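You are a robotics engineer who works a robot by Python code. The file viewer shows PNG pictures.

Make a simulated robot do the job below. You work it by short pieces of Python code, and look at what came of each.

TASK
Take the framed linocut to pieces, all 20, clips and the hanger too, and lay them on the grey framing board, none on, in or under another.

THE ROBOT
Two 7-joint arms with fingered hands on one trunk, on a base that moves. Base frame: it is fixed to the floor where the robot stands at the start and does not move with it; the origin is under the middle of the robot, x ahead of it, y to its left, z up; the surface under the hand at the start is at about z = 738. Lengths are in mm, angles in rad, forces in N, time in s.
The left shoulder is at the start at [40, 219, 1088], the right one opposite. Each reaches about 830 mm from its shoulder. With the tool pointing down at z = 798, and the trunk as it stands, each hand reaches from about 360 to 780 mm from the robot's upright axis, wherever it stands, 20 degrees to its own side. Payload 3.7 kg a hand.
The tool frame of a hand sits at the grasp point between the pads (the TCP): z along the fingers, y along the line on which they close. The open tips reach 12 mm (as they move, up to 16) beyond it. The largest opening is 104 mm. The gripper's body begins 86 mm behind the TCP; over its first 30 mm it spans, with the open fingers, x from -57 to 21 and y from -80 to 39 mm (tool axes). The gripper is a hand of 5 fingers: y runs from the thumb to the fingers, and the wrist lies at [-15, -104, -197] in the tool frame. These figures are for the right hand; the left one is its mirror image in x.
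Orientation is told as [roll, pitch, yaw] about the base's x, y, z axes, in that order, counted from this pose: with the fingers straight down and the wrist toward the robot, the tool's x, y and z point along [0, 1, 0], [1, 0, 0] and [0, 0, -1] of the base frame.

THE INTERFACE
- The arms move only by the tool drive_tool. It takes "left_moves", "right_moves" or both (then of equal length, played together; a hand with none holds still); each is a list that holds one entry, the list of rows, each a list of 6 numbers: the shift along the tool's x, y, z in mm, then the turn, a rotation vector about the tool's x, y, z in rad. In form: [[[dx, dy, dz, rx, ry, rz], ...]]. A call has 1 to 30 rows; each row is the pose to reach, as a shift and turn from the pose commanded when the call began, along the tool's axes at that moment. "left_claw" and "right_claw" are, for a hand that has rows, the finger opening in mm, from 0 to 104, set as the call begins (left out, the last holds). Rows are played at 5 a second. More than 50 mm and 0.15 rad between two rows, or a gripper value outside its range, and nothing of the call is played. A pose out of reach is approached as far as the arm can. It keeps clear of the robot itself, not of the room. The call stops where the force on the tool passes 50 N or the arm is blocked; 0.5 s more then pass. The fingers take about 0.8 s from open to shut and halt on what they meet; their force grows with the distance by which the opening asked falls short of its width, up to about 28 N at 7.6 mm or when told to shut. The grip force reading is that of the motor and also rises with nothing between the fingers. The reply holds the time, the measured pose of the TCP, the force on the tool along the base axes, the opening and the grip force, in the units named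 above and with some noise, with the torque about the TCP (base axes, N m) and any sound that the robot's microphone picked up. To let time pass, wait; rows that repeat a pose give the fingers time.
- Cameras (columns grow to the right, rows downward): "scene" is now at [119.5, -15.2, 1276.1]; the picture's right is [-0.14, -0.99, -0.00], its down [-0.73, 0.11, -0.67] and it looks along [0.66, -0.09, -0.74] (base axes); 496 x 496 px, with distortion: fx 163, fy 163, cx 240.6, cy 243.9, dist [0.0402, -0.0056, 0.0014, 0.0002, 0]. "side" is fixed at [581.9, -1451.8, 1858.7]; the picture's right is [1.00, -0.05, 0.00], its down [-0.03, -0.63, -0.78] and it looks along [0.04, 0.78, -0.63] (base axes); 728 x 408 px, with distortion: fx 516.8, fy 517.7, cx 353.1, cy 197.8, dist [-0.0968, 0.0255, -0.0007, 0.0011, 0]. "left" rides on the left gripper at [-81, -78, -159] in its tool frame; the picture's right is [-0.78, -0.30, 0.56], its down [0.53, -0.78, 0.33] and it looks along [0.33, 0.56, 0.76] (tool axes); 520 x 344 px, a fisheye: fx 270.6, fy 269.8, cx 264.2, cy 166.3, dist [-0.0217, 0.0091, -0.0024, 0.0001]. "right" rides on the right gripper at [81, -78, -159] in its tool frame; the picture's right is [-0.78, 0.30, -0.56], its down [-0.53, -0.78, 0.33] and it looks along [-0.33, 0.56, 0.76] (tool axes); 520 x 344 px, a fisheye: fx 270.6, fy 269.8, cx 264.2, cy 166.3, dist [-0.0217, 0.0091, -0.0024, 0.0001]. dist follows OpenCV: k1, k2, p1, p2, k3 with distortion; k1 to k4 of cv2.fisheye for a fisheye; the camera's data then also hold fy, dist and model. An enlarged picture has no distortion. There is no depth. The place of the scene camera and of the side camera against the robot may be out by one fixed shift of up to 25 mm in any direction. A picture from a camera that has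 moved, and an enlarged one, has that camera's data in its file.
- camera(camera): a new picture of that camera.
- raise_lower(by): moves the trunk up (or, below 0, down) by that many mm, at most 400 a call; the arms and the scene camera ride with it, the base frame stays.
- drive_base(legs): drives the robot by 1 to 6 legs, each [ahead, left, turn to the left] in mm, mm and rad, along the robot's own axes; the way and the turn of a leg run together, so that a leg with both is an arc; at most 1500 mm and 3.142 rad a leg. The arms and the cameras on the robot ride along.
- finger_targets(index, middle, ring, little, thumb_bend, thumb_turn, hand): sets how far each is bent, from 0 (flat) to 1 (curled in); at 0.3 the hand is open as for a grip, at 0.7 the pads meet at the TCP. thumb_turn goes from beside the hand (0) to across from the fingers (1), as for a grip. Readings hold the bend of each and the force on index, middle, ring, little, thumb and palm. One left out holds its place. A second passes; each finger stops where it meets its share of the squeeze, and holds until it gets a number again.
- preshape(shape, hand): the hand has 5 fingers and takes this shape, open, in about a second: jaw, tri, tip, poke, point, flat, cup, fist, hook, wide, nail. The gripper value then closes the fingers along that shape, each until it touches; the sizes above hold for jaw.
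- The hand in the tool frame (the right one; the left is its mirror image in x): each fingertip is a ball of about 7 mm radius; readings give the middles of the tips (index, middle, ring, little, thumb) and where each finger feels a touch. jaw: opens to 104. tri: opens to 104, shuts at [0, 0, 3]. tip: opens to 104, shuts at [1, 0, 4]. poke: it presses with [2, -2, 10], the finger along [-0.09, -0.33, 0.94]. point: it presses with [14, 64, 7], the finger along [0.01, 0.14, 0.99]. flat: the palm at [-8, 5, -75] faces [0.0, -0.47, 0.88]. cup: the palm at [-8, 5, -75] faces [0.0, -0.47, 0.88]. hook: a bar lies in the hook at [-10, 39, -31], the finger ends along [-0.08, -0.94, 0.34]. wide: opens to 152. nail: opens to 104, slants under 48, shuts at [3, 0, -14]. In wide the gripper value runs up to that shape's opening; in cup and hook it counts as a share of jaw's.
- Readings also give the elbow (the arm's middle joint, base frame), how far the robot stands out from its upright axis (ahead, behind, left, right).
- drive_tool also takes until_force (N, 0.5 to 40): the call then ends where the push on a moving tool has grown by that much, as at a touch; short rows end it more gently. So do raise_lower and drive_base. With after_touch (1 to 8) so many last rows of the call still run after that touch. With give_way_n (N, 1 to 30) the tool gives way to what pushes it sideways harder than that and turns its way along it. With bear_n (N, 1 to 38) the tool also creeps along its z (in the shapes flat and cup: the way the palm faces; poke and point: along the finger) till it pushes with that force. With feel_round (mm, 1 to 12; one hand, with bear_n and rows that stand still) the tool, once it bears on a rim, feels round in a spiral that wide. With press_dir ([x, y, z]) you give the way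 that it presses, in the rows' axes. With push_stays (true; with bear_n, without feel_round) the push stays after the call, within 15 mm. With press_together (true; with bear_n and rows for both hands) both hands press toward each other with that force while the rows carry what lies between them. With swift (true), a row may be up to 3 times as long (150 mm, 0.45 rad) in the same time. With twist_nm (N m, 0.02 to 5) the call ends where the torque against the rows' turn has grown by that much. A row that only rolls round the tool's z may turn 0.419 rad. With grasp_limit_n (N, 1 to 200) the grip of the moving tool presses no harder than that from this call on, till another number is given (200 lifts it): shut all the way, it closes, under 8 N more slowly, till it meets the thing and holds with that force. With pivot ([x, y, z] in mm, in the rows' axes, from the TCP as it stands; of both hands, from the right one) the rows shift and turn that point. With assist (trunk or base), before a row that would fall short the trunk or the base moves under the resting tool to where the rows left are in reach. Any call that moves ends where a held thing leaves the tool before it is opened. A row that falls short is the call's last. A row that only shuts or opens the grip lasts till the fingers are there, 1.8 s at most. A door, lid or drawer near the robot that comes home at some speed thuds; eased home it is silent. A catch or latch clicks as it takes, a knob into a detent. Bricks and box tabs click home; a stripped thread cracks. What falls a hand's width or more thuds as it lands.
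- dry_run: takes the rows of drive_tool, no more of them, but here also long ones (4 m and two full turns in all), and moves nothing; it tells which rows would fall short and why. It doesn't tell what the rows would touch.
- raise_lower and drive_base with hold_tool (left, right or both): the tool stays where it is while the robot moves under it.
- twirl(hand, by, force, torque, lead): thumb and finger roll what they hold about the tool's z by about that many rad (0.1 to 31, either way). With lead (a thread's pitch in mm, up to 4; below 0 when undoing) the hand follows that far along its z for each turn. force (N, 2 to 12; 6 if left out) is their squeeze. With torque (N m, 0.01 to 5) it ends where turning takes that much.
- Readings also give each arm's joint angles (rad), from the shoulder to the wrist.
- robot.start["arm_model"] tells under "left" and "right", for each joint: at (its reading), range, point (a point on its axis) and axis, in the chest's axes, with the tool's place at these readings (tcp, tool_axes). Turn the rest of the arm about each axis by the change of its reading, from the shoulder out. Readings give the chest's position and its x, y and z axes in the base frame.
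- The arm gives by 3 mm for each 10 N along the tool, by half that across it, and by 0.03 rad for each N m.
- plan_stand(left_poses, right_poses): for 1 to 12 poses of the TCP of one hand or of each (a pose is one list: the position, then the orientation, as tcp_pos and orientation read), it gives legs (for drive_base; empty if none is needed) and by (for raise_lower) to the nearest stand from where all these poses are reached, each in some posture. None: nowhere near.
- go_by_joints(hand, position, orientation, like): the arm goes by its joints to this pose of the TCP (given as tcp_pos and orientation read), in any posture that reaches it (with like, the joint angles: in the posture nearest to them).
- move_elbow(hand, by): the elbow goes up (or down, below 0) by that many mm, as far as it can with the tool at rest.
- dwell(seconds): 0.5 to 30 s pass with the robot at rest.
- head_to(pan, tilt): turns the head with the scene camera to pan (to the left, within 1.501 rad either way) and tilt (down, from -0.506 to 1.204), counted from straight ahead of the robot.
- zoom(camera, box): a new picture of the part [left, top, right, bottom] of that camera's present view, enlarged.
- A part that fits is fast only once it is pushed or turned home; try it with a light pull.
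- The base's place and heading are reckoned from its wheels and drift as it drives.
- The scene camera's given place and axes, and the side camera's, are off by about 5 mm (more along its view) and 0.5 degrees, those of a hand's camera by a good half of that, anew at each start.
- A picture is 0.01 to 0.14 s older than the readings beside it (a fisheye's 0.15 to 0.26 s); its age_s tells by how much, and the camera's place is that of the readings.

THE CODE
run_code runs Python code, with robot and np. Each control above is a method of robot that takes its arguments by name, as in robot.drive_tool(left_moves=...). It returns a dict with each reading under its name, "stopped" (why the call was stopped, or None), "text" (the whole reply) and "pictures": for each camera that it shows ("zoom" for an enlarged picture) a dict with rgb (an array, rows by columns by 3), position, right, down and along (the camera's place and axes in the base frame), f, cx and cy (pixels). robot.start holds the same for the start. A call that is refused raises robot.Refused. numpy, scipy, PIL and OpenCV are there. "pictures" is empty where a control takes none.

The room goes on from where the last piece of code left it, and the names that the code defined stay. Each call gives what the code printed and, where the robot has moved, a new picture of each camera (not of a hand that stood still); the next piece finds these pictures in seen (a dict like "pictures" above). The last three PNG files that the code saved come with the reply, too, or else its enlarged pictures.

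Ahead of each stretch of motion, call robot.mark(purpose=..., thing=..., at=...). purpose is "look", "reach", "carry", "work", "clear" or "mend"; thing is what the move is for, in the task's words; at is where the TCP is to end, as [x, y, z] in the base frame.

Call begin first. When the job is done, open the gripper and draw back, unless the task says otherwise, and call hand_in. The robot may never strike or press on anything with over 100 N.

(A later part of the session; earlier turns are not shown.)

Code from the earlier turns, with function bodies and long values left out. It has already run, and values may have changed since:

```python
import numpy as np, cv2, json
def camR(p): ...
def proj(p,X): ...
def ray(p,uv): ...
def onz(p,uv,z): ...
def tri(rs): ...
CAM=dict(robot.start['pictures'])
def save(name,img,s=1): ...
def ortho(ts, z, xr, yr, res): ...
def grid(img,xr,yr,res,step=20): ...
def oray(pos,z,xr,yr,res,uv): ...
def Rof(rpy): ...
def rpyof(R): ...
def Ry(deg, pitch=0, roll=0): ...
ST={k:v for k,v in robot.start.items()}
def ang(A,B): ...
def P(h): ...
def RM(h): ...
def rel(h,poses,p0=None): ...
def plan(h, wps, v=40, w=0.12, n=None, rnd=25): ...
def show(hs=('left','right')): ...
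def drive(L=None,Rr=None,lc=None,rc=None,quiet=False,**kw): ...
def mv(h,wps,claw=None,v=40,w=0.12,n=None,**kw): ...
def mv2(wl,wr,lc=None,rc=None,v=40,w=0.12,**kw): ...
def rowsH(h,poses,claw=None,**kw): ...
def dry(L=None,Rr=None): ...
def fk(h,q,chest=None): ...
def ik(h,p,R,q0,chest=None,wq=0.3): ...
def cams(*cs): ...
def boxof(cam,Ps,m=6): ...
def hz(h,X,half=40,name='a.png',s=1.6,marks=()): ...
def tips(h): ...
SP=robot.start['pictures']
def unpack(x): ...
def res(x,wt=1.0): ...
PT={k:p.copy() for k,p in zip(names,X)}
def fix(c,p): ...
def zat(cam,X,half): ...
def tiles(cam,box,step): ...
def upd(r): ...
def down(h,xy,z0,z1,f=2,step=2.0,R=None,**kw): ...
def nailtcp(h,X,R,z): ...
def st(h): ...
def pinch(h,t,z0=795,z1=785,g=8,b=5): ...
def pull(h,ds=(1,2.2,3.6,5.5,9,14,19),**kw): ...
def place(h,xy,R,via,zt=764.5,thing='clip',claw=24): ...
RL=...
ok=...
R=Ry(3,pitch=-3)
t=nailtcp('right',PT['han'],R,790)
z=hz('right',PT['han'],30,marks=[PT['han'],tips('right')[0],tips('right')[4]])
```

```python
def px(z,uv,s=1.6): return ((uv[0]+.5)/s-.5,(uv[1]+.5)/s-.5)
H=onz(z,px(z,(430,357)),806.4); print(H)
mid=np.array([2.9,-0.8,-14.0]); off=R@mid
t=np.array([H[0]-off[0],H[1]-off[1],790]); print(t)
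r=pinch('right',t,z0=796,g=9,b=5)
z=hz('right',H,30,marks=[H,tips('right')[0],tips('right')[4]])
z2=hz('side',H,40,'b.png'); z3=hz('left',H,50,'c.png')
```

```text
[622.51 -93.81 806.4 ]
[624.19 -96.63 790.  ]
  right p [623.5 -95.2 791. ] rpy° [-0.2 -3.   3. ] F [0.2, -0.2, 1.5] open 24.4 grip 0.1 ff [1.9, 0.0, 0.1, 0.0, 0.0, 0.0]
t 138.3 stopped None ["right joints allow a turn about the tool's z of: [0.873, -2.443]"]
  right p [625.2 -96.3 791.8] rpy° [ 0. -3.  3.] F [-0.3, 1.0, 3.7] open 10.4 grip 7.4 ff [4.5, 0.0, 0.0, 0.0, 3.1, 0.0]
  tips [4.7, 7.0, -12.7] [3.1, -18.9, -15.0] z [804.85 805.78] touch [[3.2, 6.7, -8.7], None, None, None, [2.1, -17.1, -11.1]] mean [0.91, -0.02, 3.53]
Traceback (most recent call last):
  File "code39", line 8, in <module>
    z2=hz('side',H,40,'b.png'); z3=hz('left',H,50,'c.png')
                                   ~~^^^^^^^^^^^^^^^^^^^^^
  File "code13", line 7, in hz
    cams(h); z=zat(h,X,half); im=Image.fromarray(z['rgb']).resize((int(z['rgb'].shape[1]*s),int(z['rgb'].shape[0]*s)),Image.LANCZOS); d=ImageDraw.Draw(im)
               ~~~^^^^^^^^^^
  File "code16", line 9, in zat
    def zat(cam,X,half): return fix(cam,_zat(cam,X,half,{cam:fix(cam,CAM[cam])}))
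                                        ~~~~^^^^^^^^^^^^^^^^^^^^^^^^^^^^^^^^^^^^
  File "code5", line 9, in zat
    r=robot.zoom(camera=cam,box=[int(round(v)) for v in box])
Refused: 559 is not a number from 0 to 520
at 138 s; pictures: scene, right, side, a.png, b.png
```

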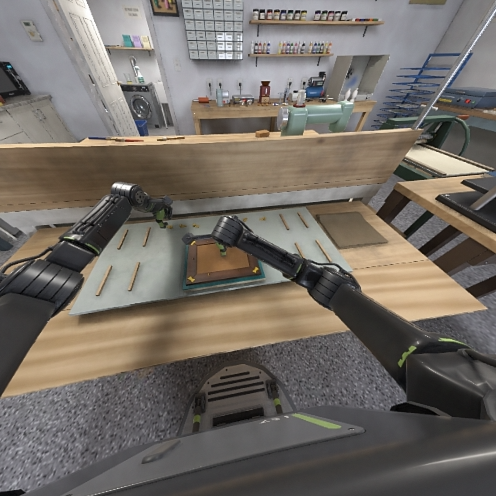

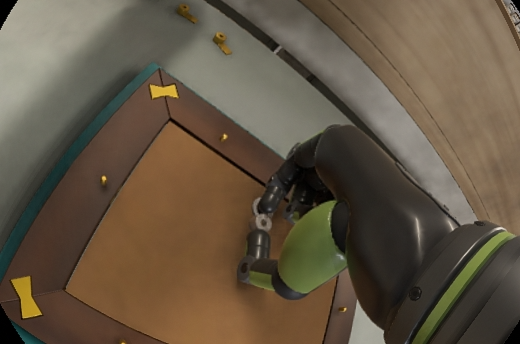

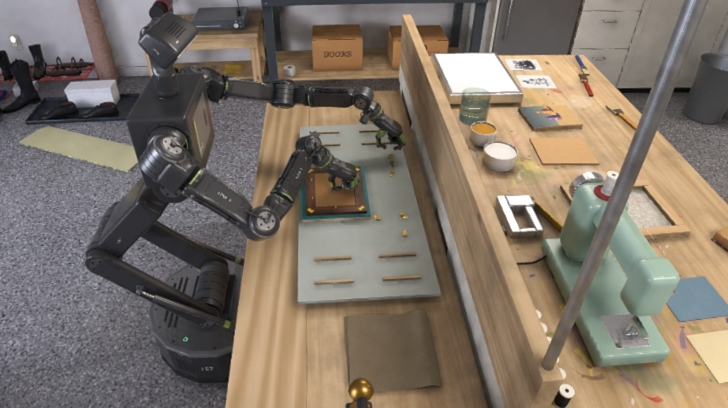

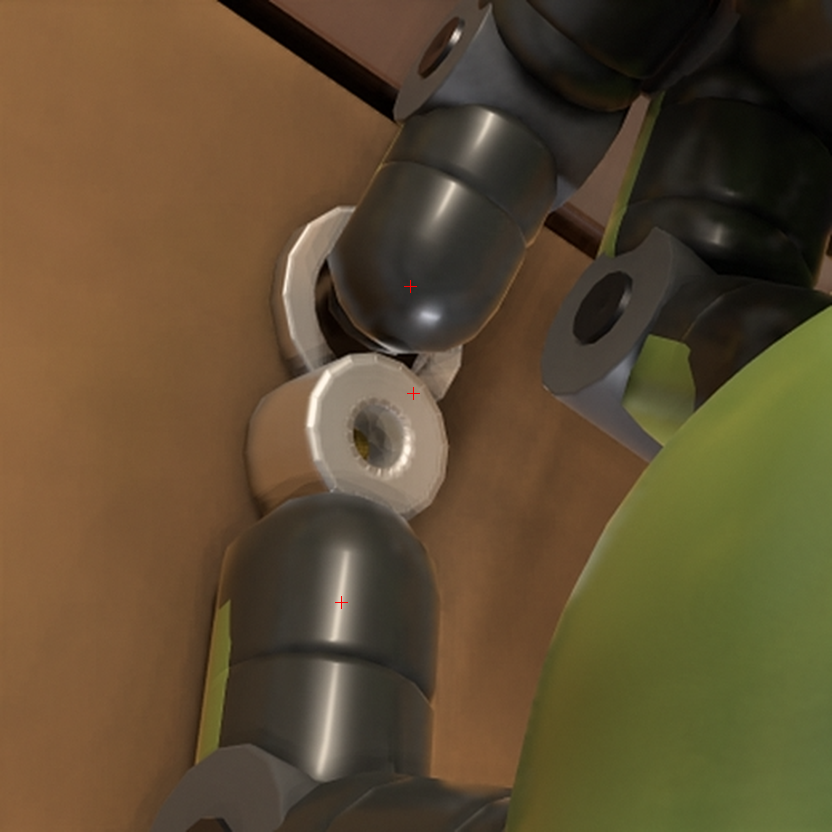

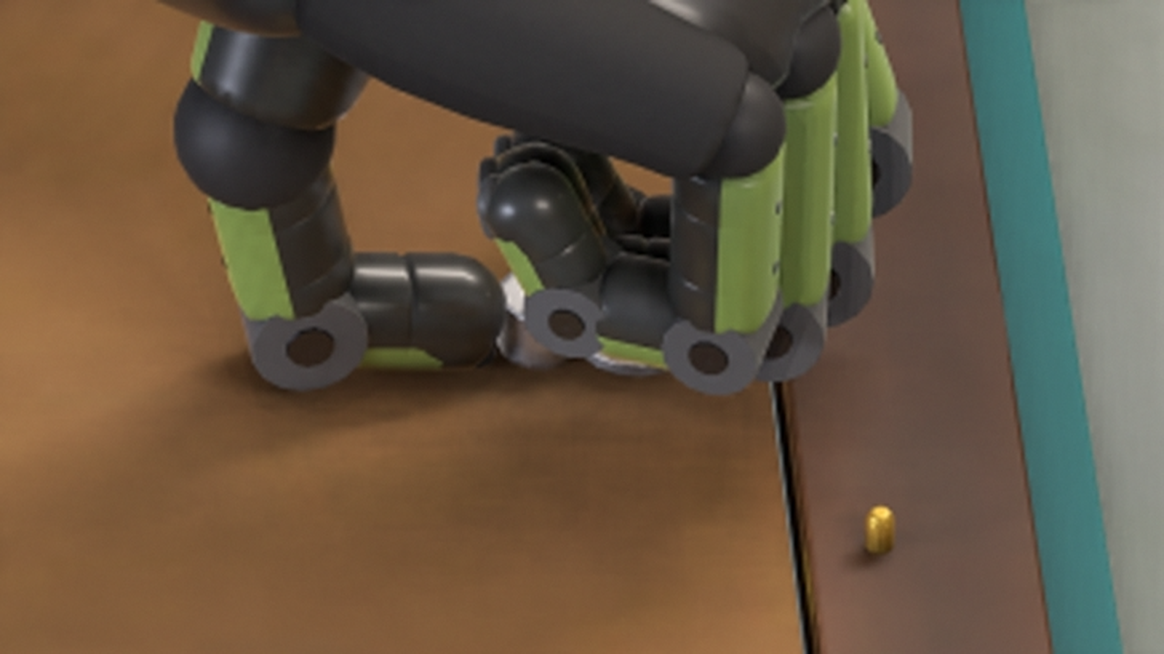

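```python
robot.mark(purpose='carry',thing='back board',at=[812,-106,769])
p=P('right')
r=rowsH('right',[(p+[dx,0,d],None) for dx,d in ((0.3,1),(0.6,2.2),(0.8,3.6),(1,5.5),(1,8),(1,11),(1,13),(1,13))],grasp_limit_n=11); st('right')
z=hz('right',H+[0,0,8],35)
z2=hz('side',[590,-96,805],90,'b.png')
```

```text
t 140.3 stopped None ["right joints allow a turn about the tool's z of: [0.873, -2.443]", 'heard: pop']
  right p [626.  -97.5 800.7] rpy° [-0.2 -3.   3. ] F [-0.3, -0.3, -0.8] open 8.0 grip 4.6 ff [8.2, 0.0, 0.0, 0.0, 3.9, 0.0]
  tips [3.7, 7.9, -12.8] [2.3, -16.1, -14.9] z [813.88 814.73] touch [[3.2, 2.9, -9.1], None, None, None, [3.2, -10.3, -14.3]] mean None
at 140 s; pictures: scene, right, side, a.png, b.png
```

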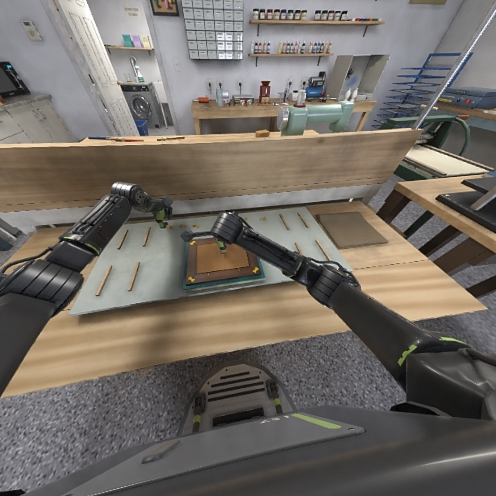

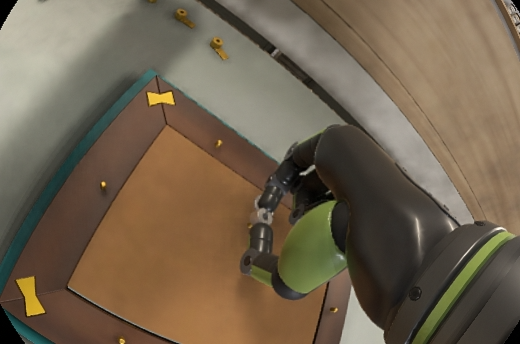

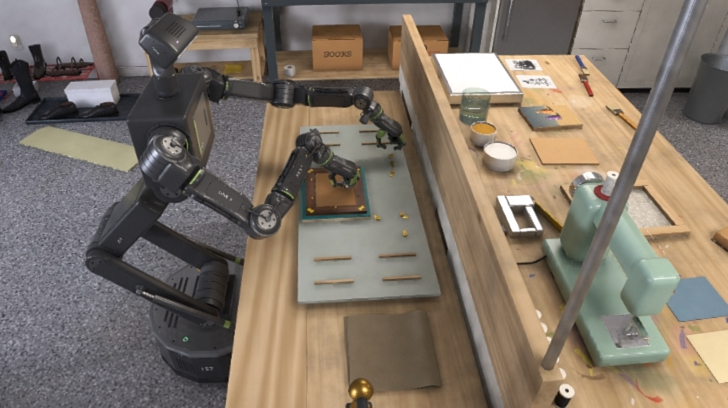

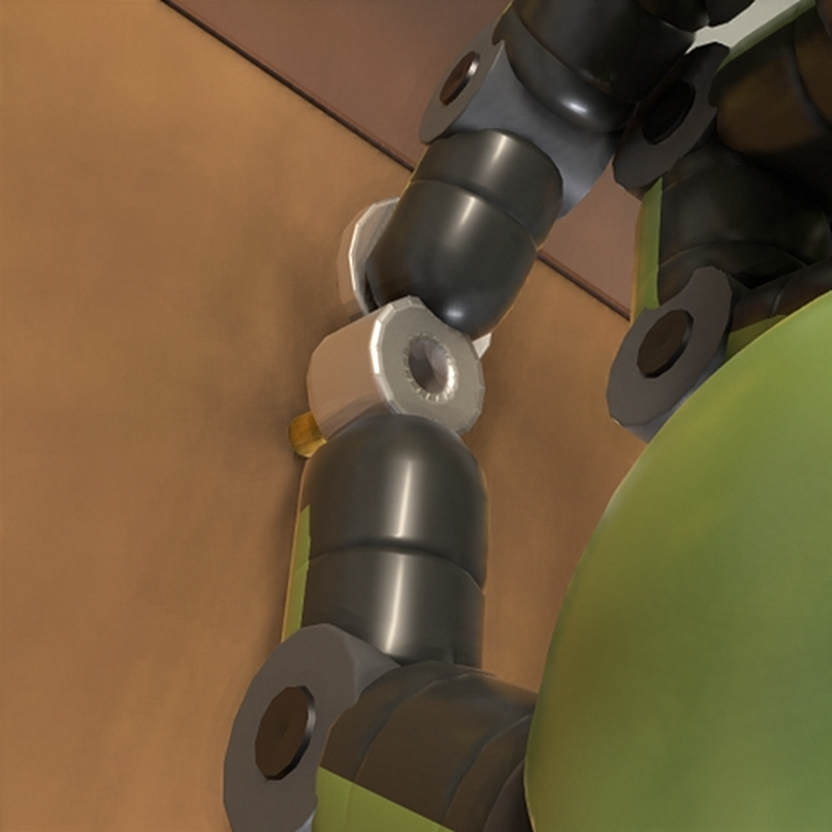

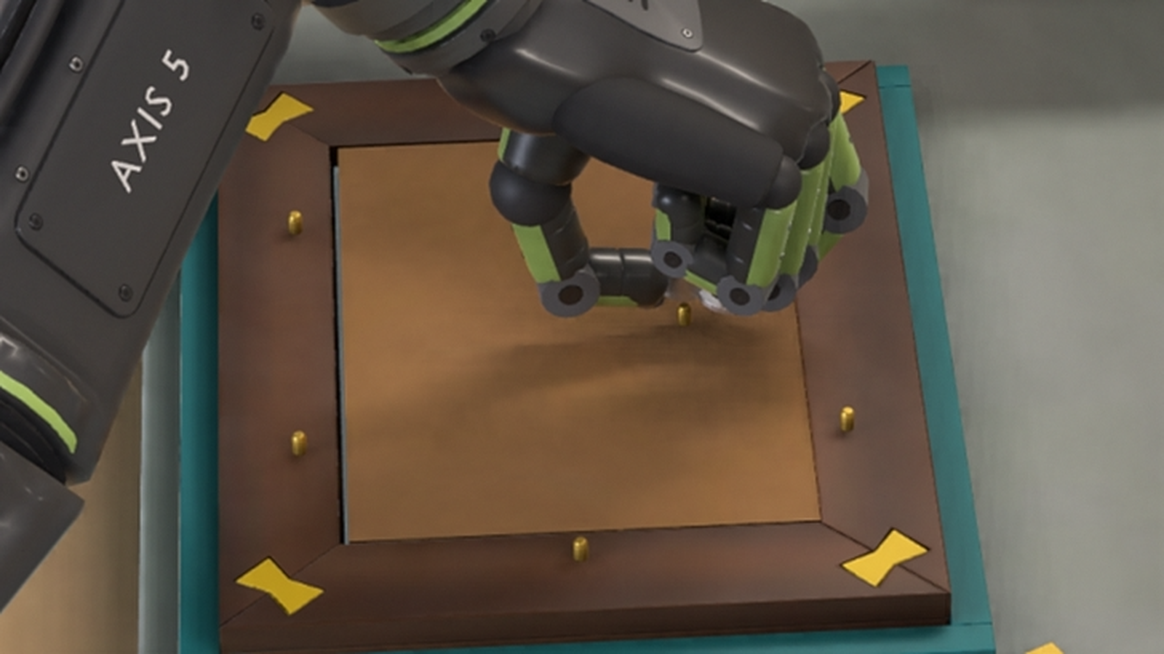

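```python
ok=place('right',(800,-263),Ry(0,pitch=-3),[([632,-100,816],None),([720,-180,815],None),([785,-255,802],None)],zt=765.5,thing='hanger')
z=hz('right',[800,-260,778],70,'c.png')
z2=hz('side',[760,-240,785],110,'b.png')
z3=hz('scene',[590,-96,798],110,'a.png',s=2)
```

```text
right p [ 801.2 -263.6  779.3] rpy° [-0.2 -3.  -0.1] F [-0.1, 0.1, 0.4] open 7.0 grip 5.0 ff [8.8, 0.0, 0.0, 0.1, 5.2, 0.0]
  right p [ 800.5 -263.   766. ] rpy° [-0.2 -3.3 -0.1] F [-0.2, 0.0, 1.0] open 7.6 grip 6.0 ff [9.9, 0.0, 0.1, 0.1, 6.6, 0.0]
at 147 s; pictures: scene, right, side, c.png, b.png, a.png
```

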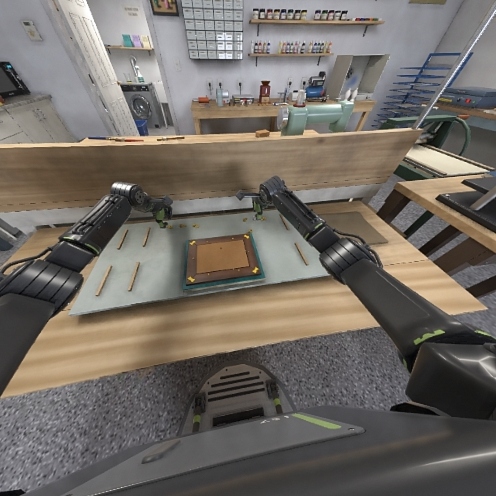

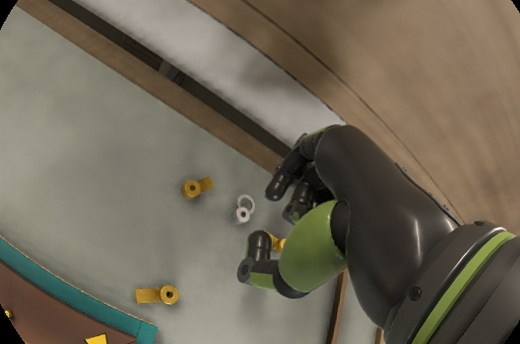

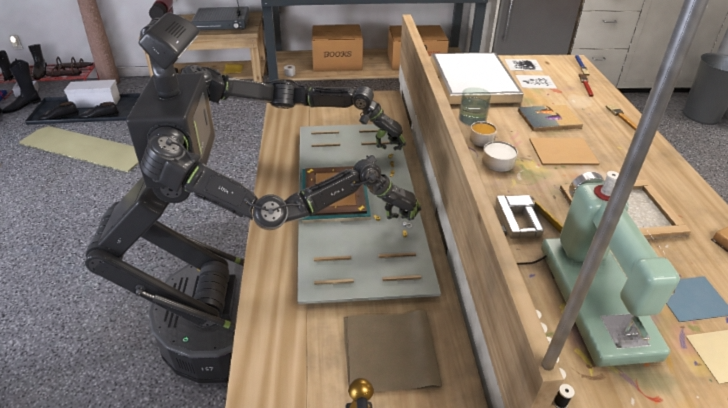

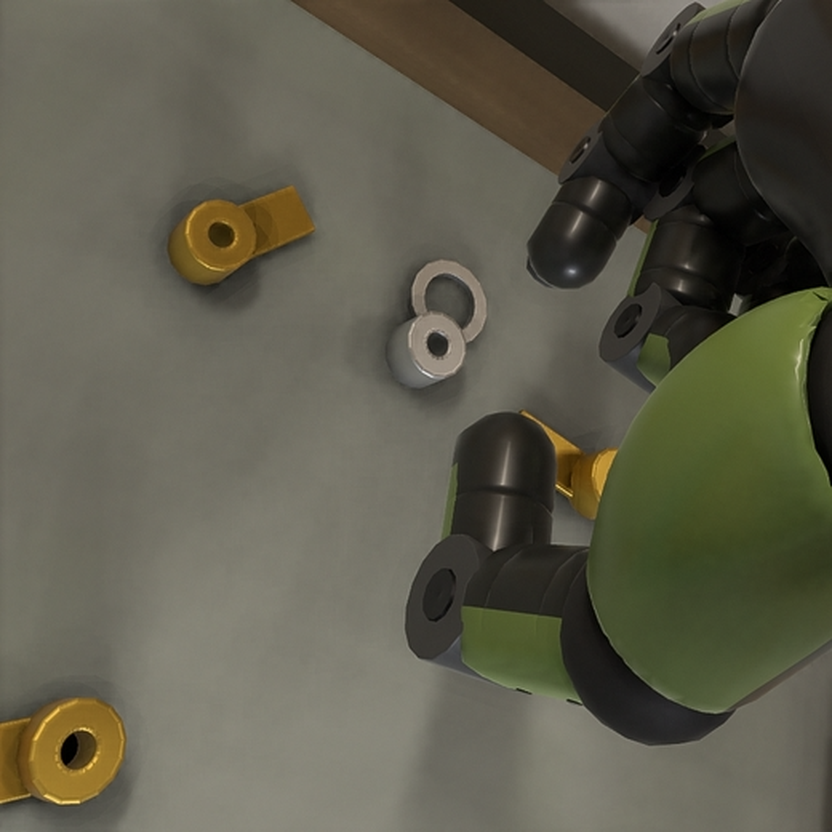

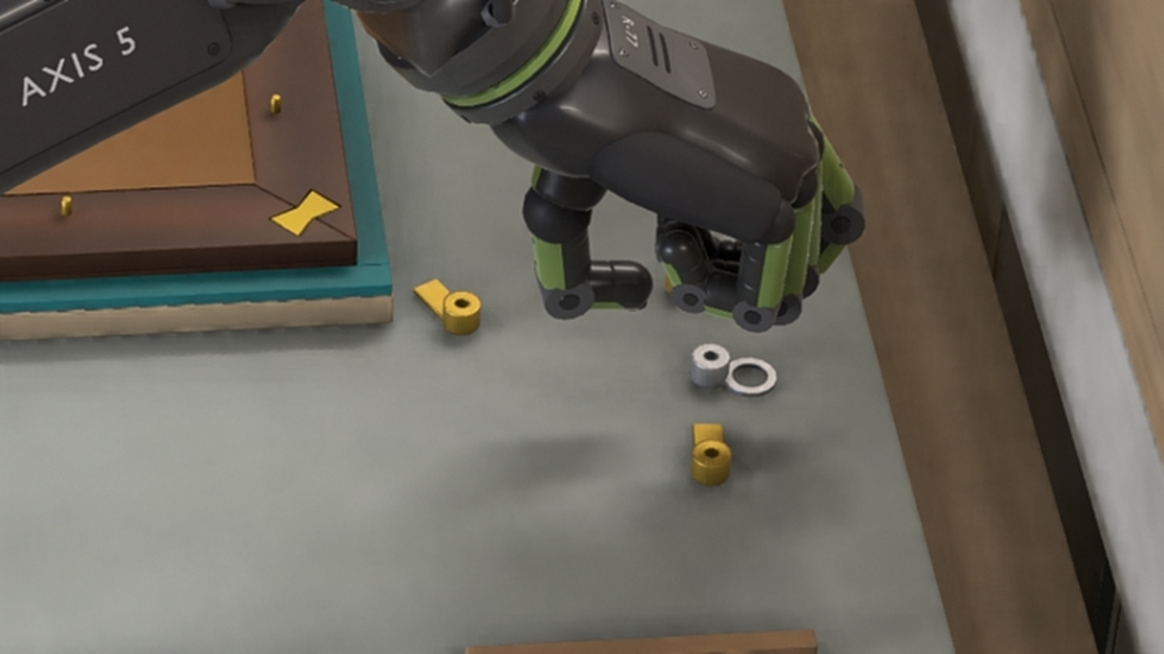

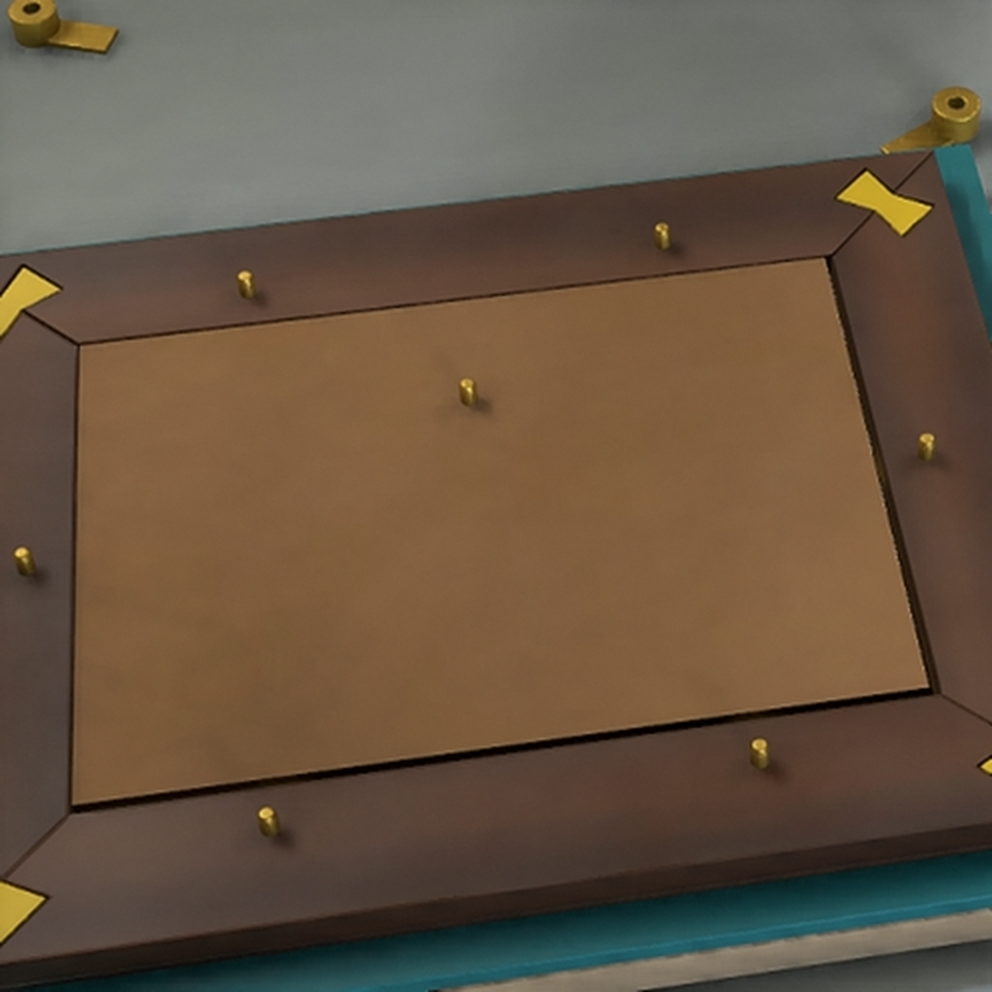

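```python
for nm,uv in (('pin',(467,383)),('cFL',(246,275)),('cFR',(662,227)),('cNL',(267,813)),('cNR',(759,744))):
    print(nm,onz(z3,px(z3,uv,2),804),PT.get(nm))
R=Ry(2); PIN=np.array([621.5,-93.8,803.5]); t=nailtcp('right',PIN,R,790)
robot.mark(purpose='reach',thing='back board by its pin',at=t.tolist())
r=mv('right',[([720,-180,818],None),(t+[10,-10,24],R),(t+[0,0,14],R)],claw=14,quiet=True)
r=rowsH('right',[(t+[0,0,11],R),(t+[0,0,10.5],R)]); st('right')
z=hz('right',PIN,22,marks=[PIN,tips('right')[0],tips('right')[4]])
```

```text
pin [620.37 -93.18 804.  ] None
cFL [661.47 -43.14 804.  ] [660.71 -43.18 806.95]
cFR [ 663.98 -142.8   804.  ] [ 663.33 -143.19  806.92]
cNL [511.66 -46.88 804.  ] [511.32 -47.1  806.89]
cNR [ 514.42 -146.69  804.  ] [ 513.91 -147.22  806.94]
t 149.2 stopped None ["right joints allow a turn about the tool's z of: [0.873, -2.269]"]
  right p [624.9 -97.2 800.7] rpy° [-0.1  0.2  1.9] F [0.6, 0.4, -0.2] open 13.8 grip 0.1 ff [0.1, 0.0, 0.0, 0.0, 0.0, 0.0]
  tips [3.4, 13.7, -14.3] [2.4, -15.0, -14.6] z [814.95 815.34] touch None mean None
at 149 s; pictures: scene, right, side, a.png
```

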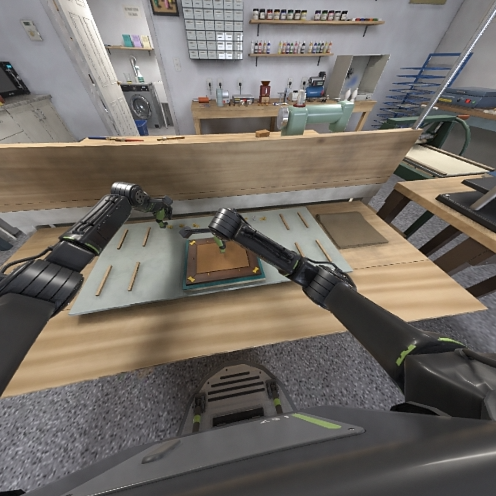

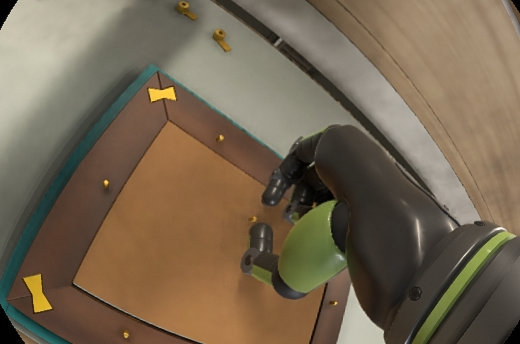

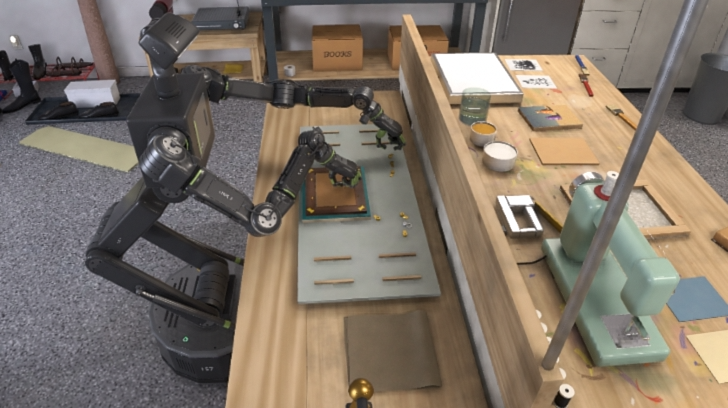

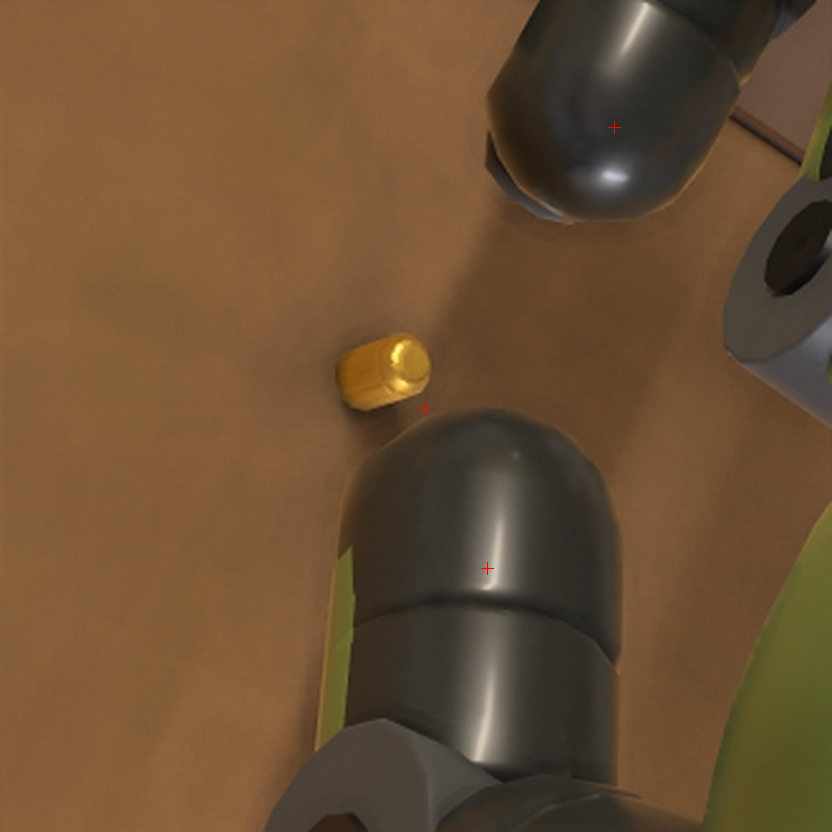

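```python
for i in range(3):
    p=robot.camera(camera='right')['pictures']['right']; print(p['position'],p['along'],p['age_s'])
for h in ('left','right'):
    p=SP[h]; Rt=Rof(robot.start[h+'_orientation']); print(h,Rt.T@(p['position']-np.array(robot.start[h+'_tcp_pos'])),(camR(p)@Rt).round(4).tolist())
MOUNT={'right':np.array([81,-78,-159.]),'left':np.array([-81,-78,-159.])}
def Pc(h):
    p=robot.camera(camera=h)['pictures'][h]; CAM[h]=p
    return np.array(p['position'])-RM(h)@MOUNT[h]
print(Pc('right'),P('right'),Pc('left'),P('left'))
print(onz(z,px(z,(410,360)),803.5),onz(z,px(z,(361,379)),797.3))
```

```text
[544.8 -17.9 962.8] [ 0.56 -0.32 -0.76] 0.242
[544.8 -17.9 962.8] [ 0.56 -0.32 -0.76] 0.242
[544.8 -17.9 962.8] [ 0.56 -0.32 -0.76] 0.242
left [ -79.8  -79.1 -160.2] [[-0.7768, -0.2947, 0.5565], [0.5332, -0.7778, 0.3326], [0.3348, 0.5551, 0.7614]]
right [  80.28  -77.54 -161.05] [[-0.777, 0.2945, -0.5565], [-0.5334, -0.7775, 0.3334], [-0.3344, 0.5558, 0.7611]]
[624.96 -96.62 803.73] [624.9 -97.2 800.7] [794.79 123.31 800.45] [795.2 123.1 797.9]
[623.67 -91.66 803.5 ] [623.73 -91.92 797.3 ]
at 149 s; pictures: none, as the robot has not moved
```

```python
a=onz(z,px(z,(612,105)),816); b=onz(z,px(z,(480,545)),816.5); pin=onz(z,px(z,(410,360)),804.3); print(a,b,pin)
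sh=pin[:2]-(a+b)[:2]/2; print(sh)
t=P('right')+[sh[0]-0.8,sh[1],0]; print(t)
r=pinch('right',t,z0=795,g=8,b=4)
z=hz('right',pin,22)
z2=hz('side',pin,40,'b.png')
```

```text
[639.13 -92.06 816.  ] [610.34 -93.72 816.5 ] [623.28 -91.29 804.3 ]
[-1.45  1.6 ]
[622.65 -95.6  800.7 ]
  right p [622.6 -93.7 791.5] rpy° [-0.1  0.1  1.9] F [-0.2, 0.0, 1.9] open 13.8 grip 0.2 ff [1.7, 0.0, 0.1, 0.1, 0.0, 0.0]
t 152.4 stopped None ["right joints allow a turn about the tool's z of: [0.873, -2.269]"]
  right p [621.5 -96.2 789.6] rpy° [-0.1  0.1  1.9] F [-1.1, 0.6, 1.8] open 2.3 grip 5.4 ff [4.6, 0.0, 0.1, 0.1, 3.3, 0.1]
  tips [3.5, 4.1, -14.5] [2.6, -10.6, -16.0] z [804.09 805.61] touch [[5.0, 2.3, -9.5], None, None, None, [3.2, -6.2, -13.1]] mean [-0.12, -0.17, 2.06]
at 152 s; pictures: scene, right, side, a.png, b.png
```

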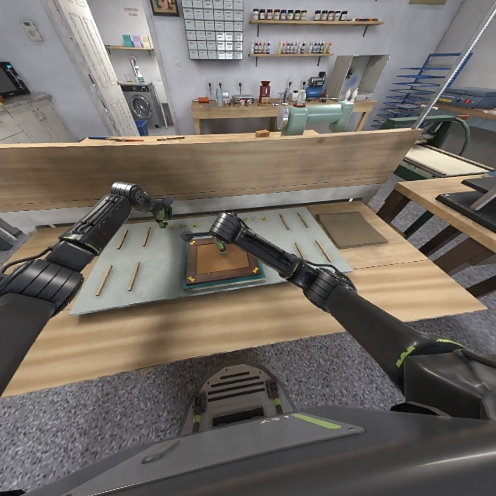

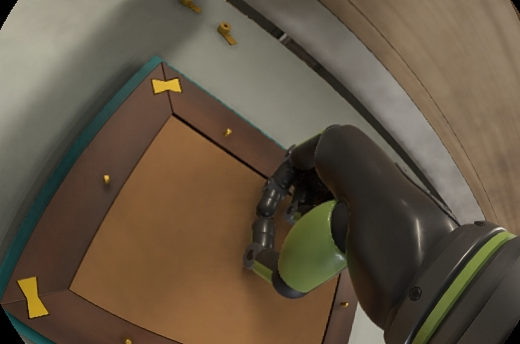

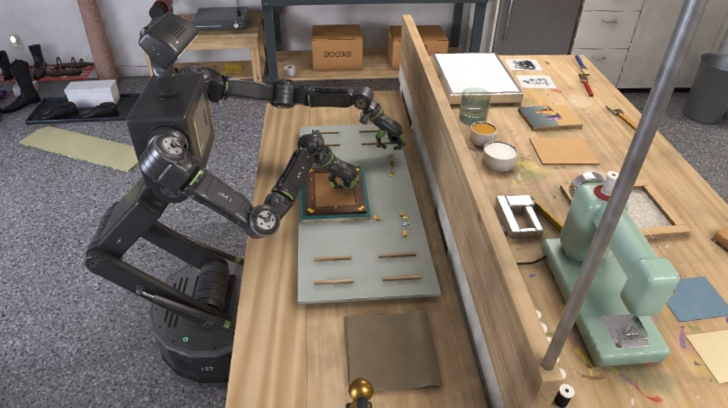

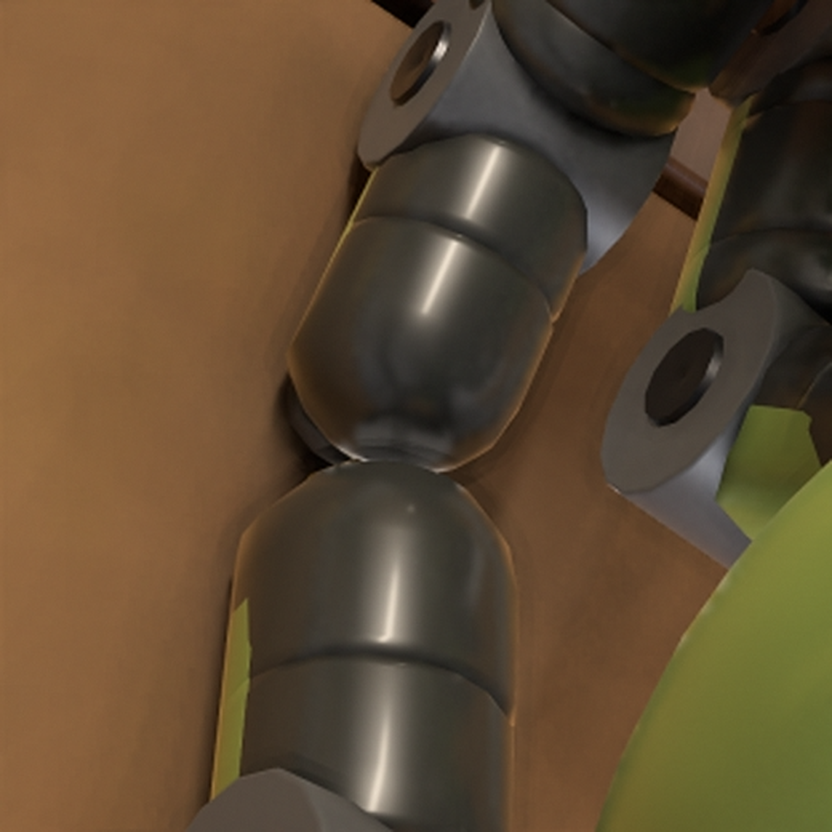

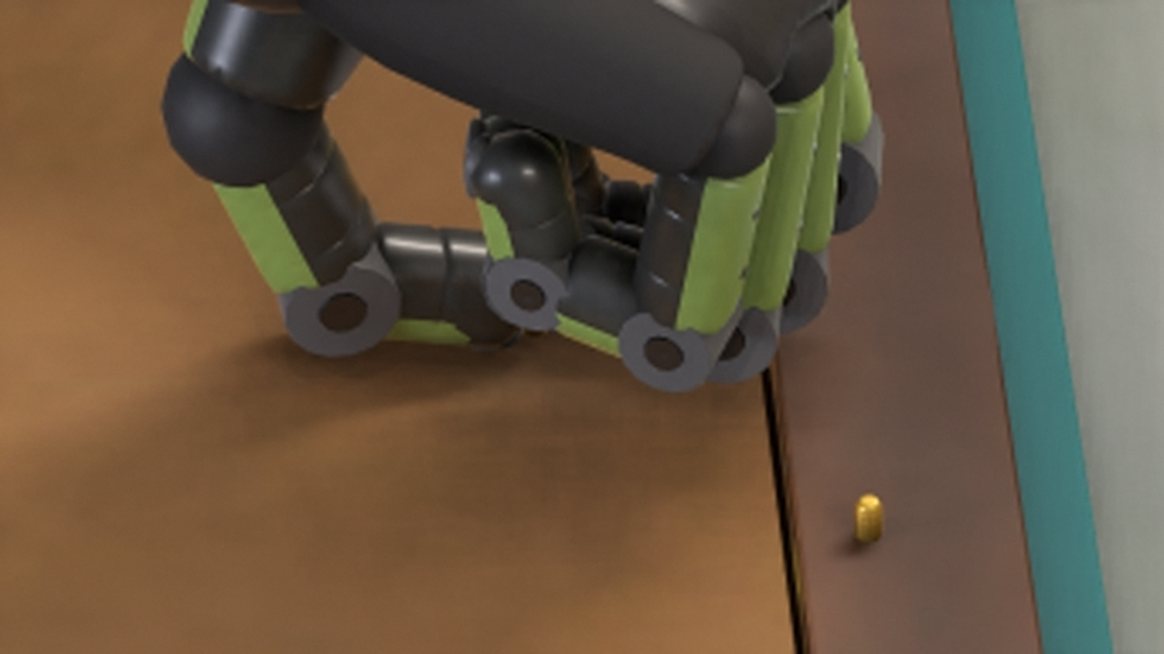

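```python
robot.mark(purpose='carry',thing='back board',at=[810,-106,769])
p=P('right')
r=rowsH('right',[(p+[dx,0,0],None) for dx in (0.5,1.0,1.5)],claw=0,grasp_limit_n=11,bear_n=3); st('right')
p=P('right')
r=rowsH('right',[(p+[0,0,d],None) for d in (1,2.2,3.6,5.5,8,11,13,13)]); st('right')
z=hz('right',pin+[0,0,8],35)
z2=hz('side',[590,-96,805],90,'b.png')
```

```text
t 153.3 stopped None ["right joints allow a turn about the tool's z of: [0.873, -2.269]"]
  right p [624.9 -96.6 789.7] rpy° [-0.1  0.1  1.9] F [-0.9, 0.6, 3.7] open 0.8 grip 4.7 ff [4.7, 0.0, 0.0, 0.0, 3.8, 0.1]
  tips [3.5, 4.1, -14.5] [1.6, -10.7, -16.6] z [804.19 806.31] touch [[3.7, 0.7, -10.0], None, None, None, [2.7, -6.2, -11.5]] mean None
t 155.0 stopped None ["right joints allow a turn about the tool's z of: [0.873, -2.269]"]
  right p [624.3 -96.8 801.9] rpy° [-0.1  0.1  1.9] F [0.3, 0.4, 0.4] open 0.3 grip 5.1 ff [4.3, 0.1, 0.0, 0.1, 4.1, 0.1]
  tips [5.3, 3.2, -14.4] [3.1, -10.4, -14.7] z [816.29 816.6 ] touch [[3.9, -1.9, -8.3], None, None, None, [4.0, -5.4, -9.3]] mean None
at 155 s; pictures: scene, right, side, a.png, b.png
```

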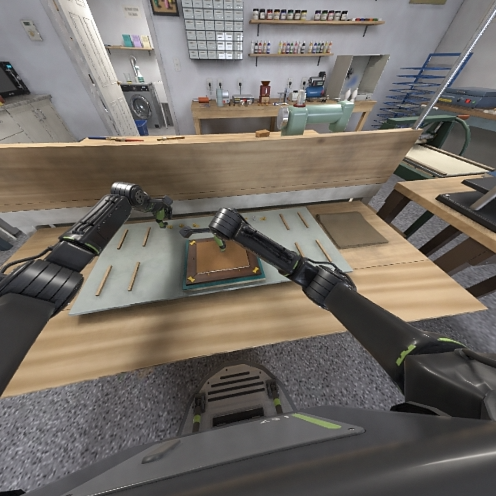

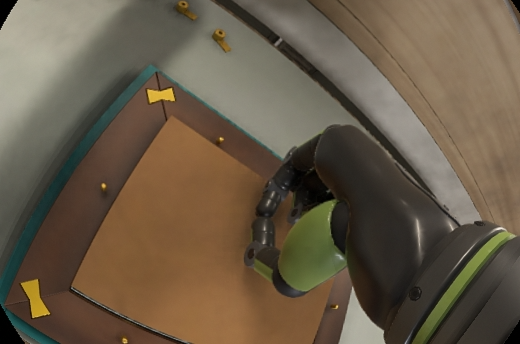

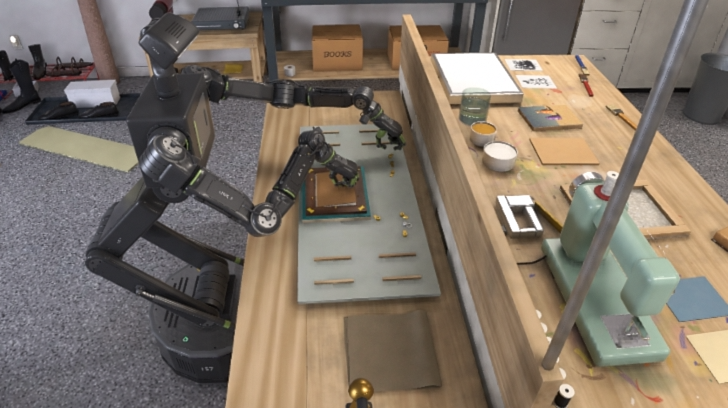

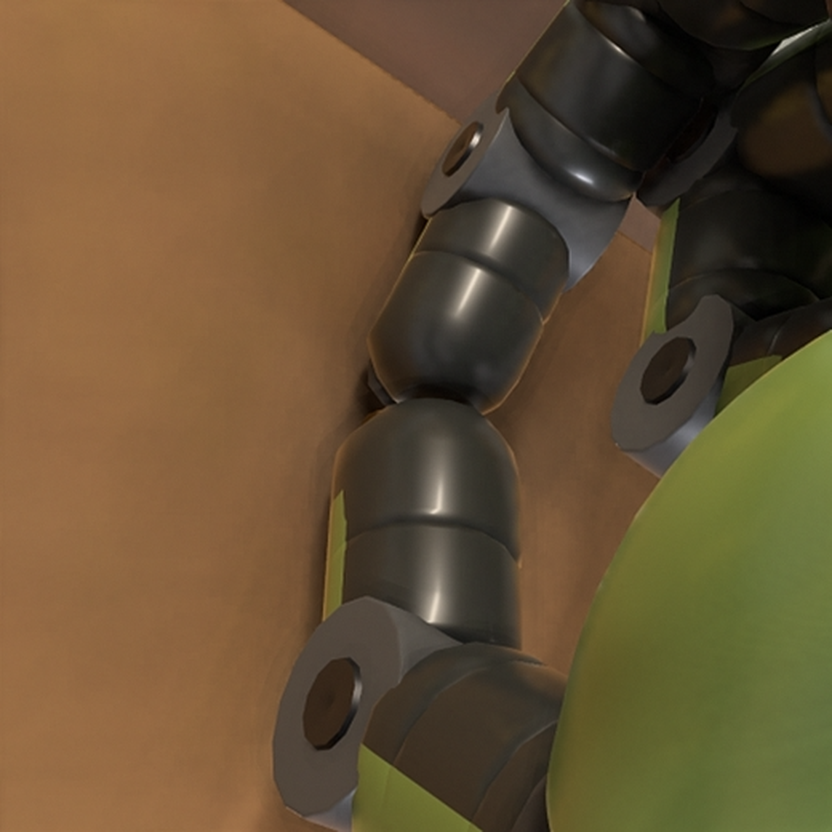

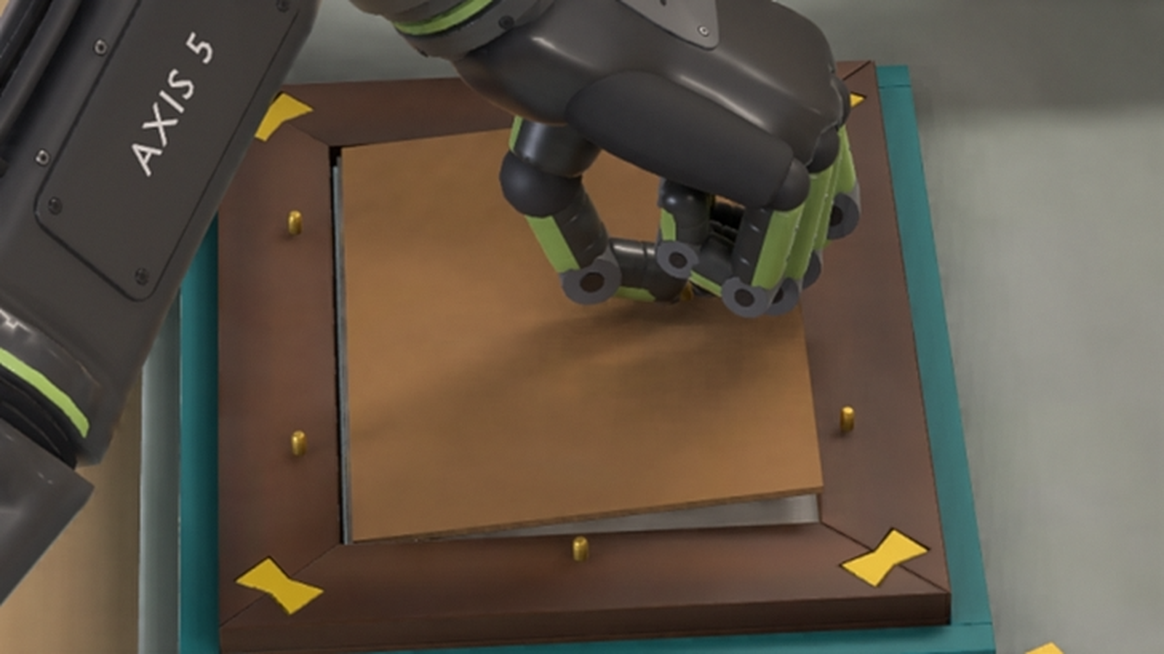

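```python
z2=hz('side',[621,-94,812],25,'b.png')
z3=hz('scene',[600,-96,805],110,'a.png',s=2)
```

```text
at 155 s; pictures: b.png, a.png
```

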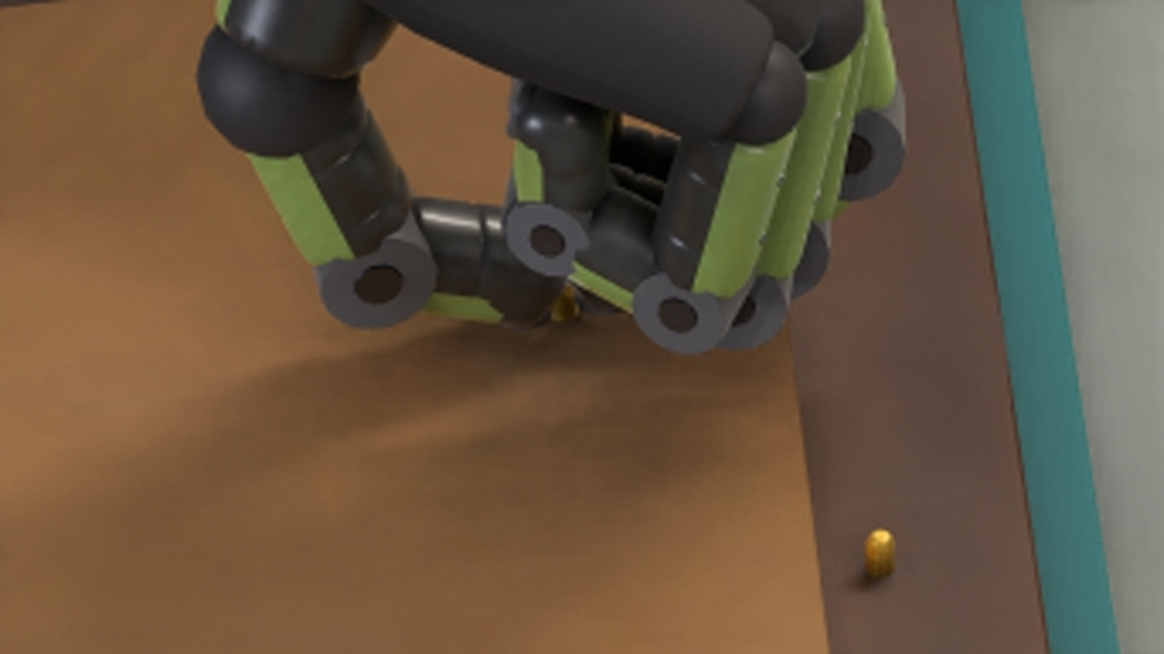

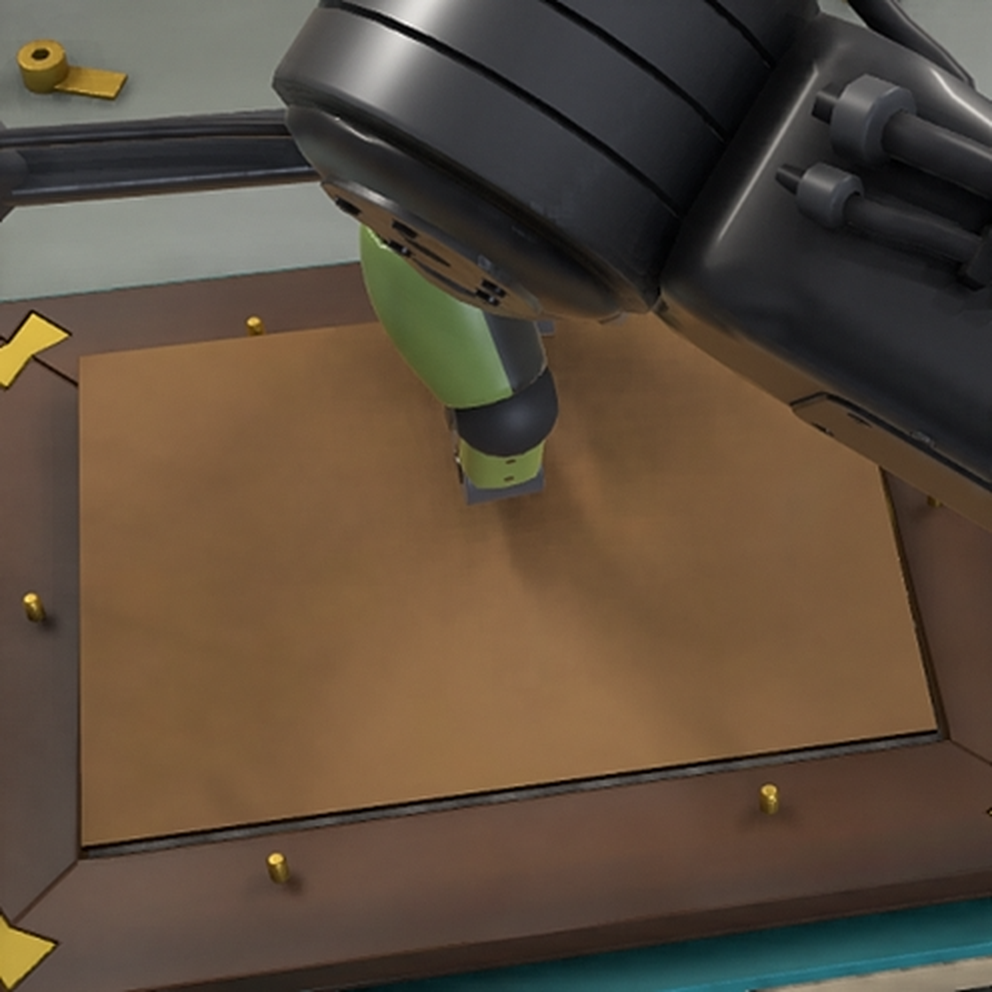

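```python
p=P('right')
r=rowsH('right',[(p+[-0.04*d,0,d],None) for d in (1,2.5,4.5,7,10,13,16,18,19,19)]); st('right')
z2=hz('side',[590,-96,805],90,'b.png')
z=hz('right',pin+[0,0,25],35)
```

```text
t 157.1 stopped None ["right joints allow a turn about the tool's z of: [0.698, -2.443]"]
  right p [622.3 -96.9 820.9] rpy° [-0.1  0.1  1.9] F [-0.2, 0.0, -1.6] open 0.3 grip 5.1 ff [4.4, 0.0, 0.0, 0.1, 4.3, 0.0]
  tips [5.3, 3.2, -14.4] [3.1, -10.4, -14.7] z [835.29 835.6 ] touch [[4.3, -1.8, -7.2], None, None, None, [3.9, -5.0, -9.4]] mean None
at 157 s; pictures: scene, right, side, b.png, a.png
```

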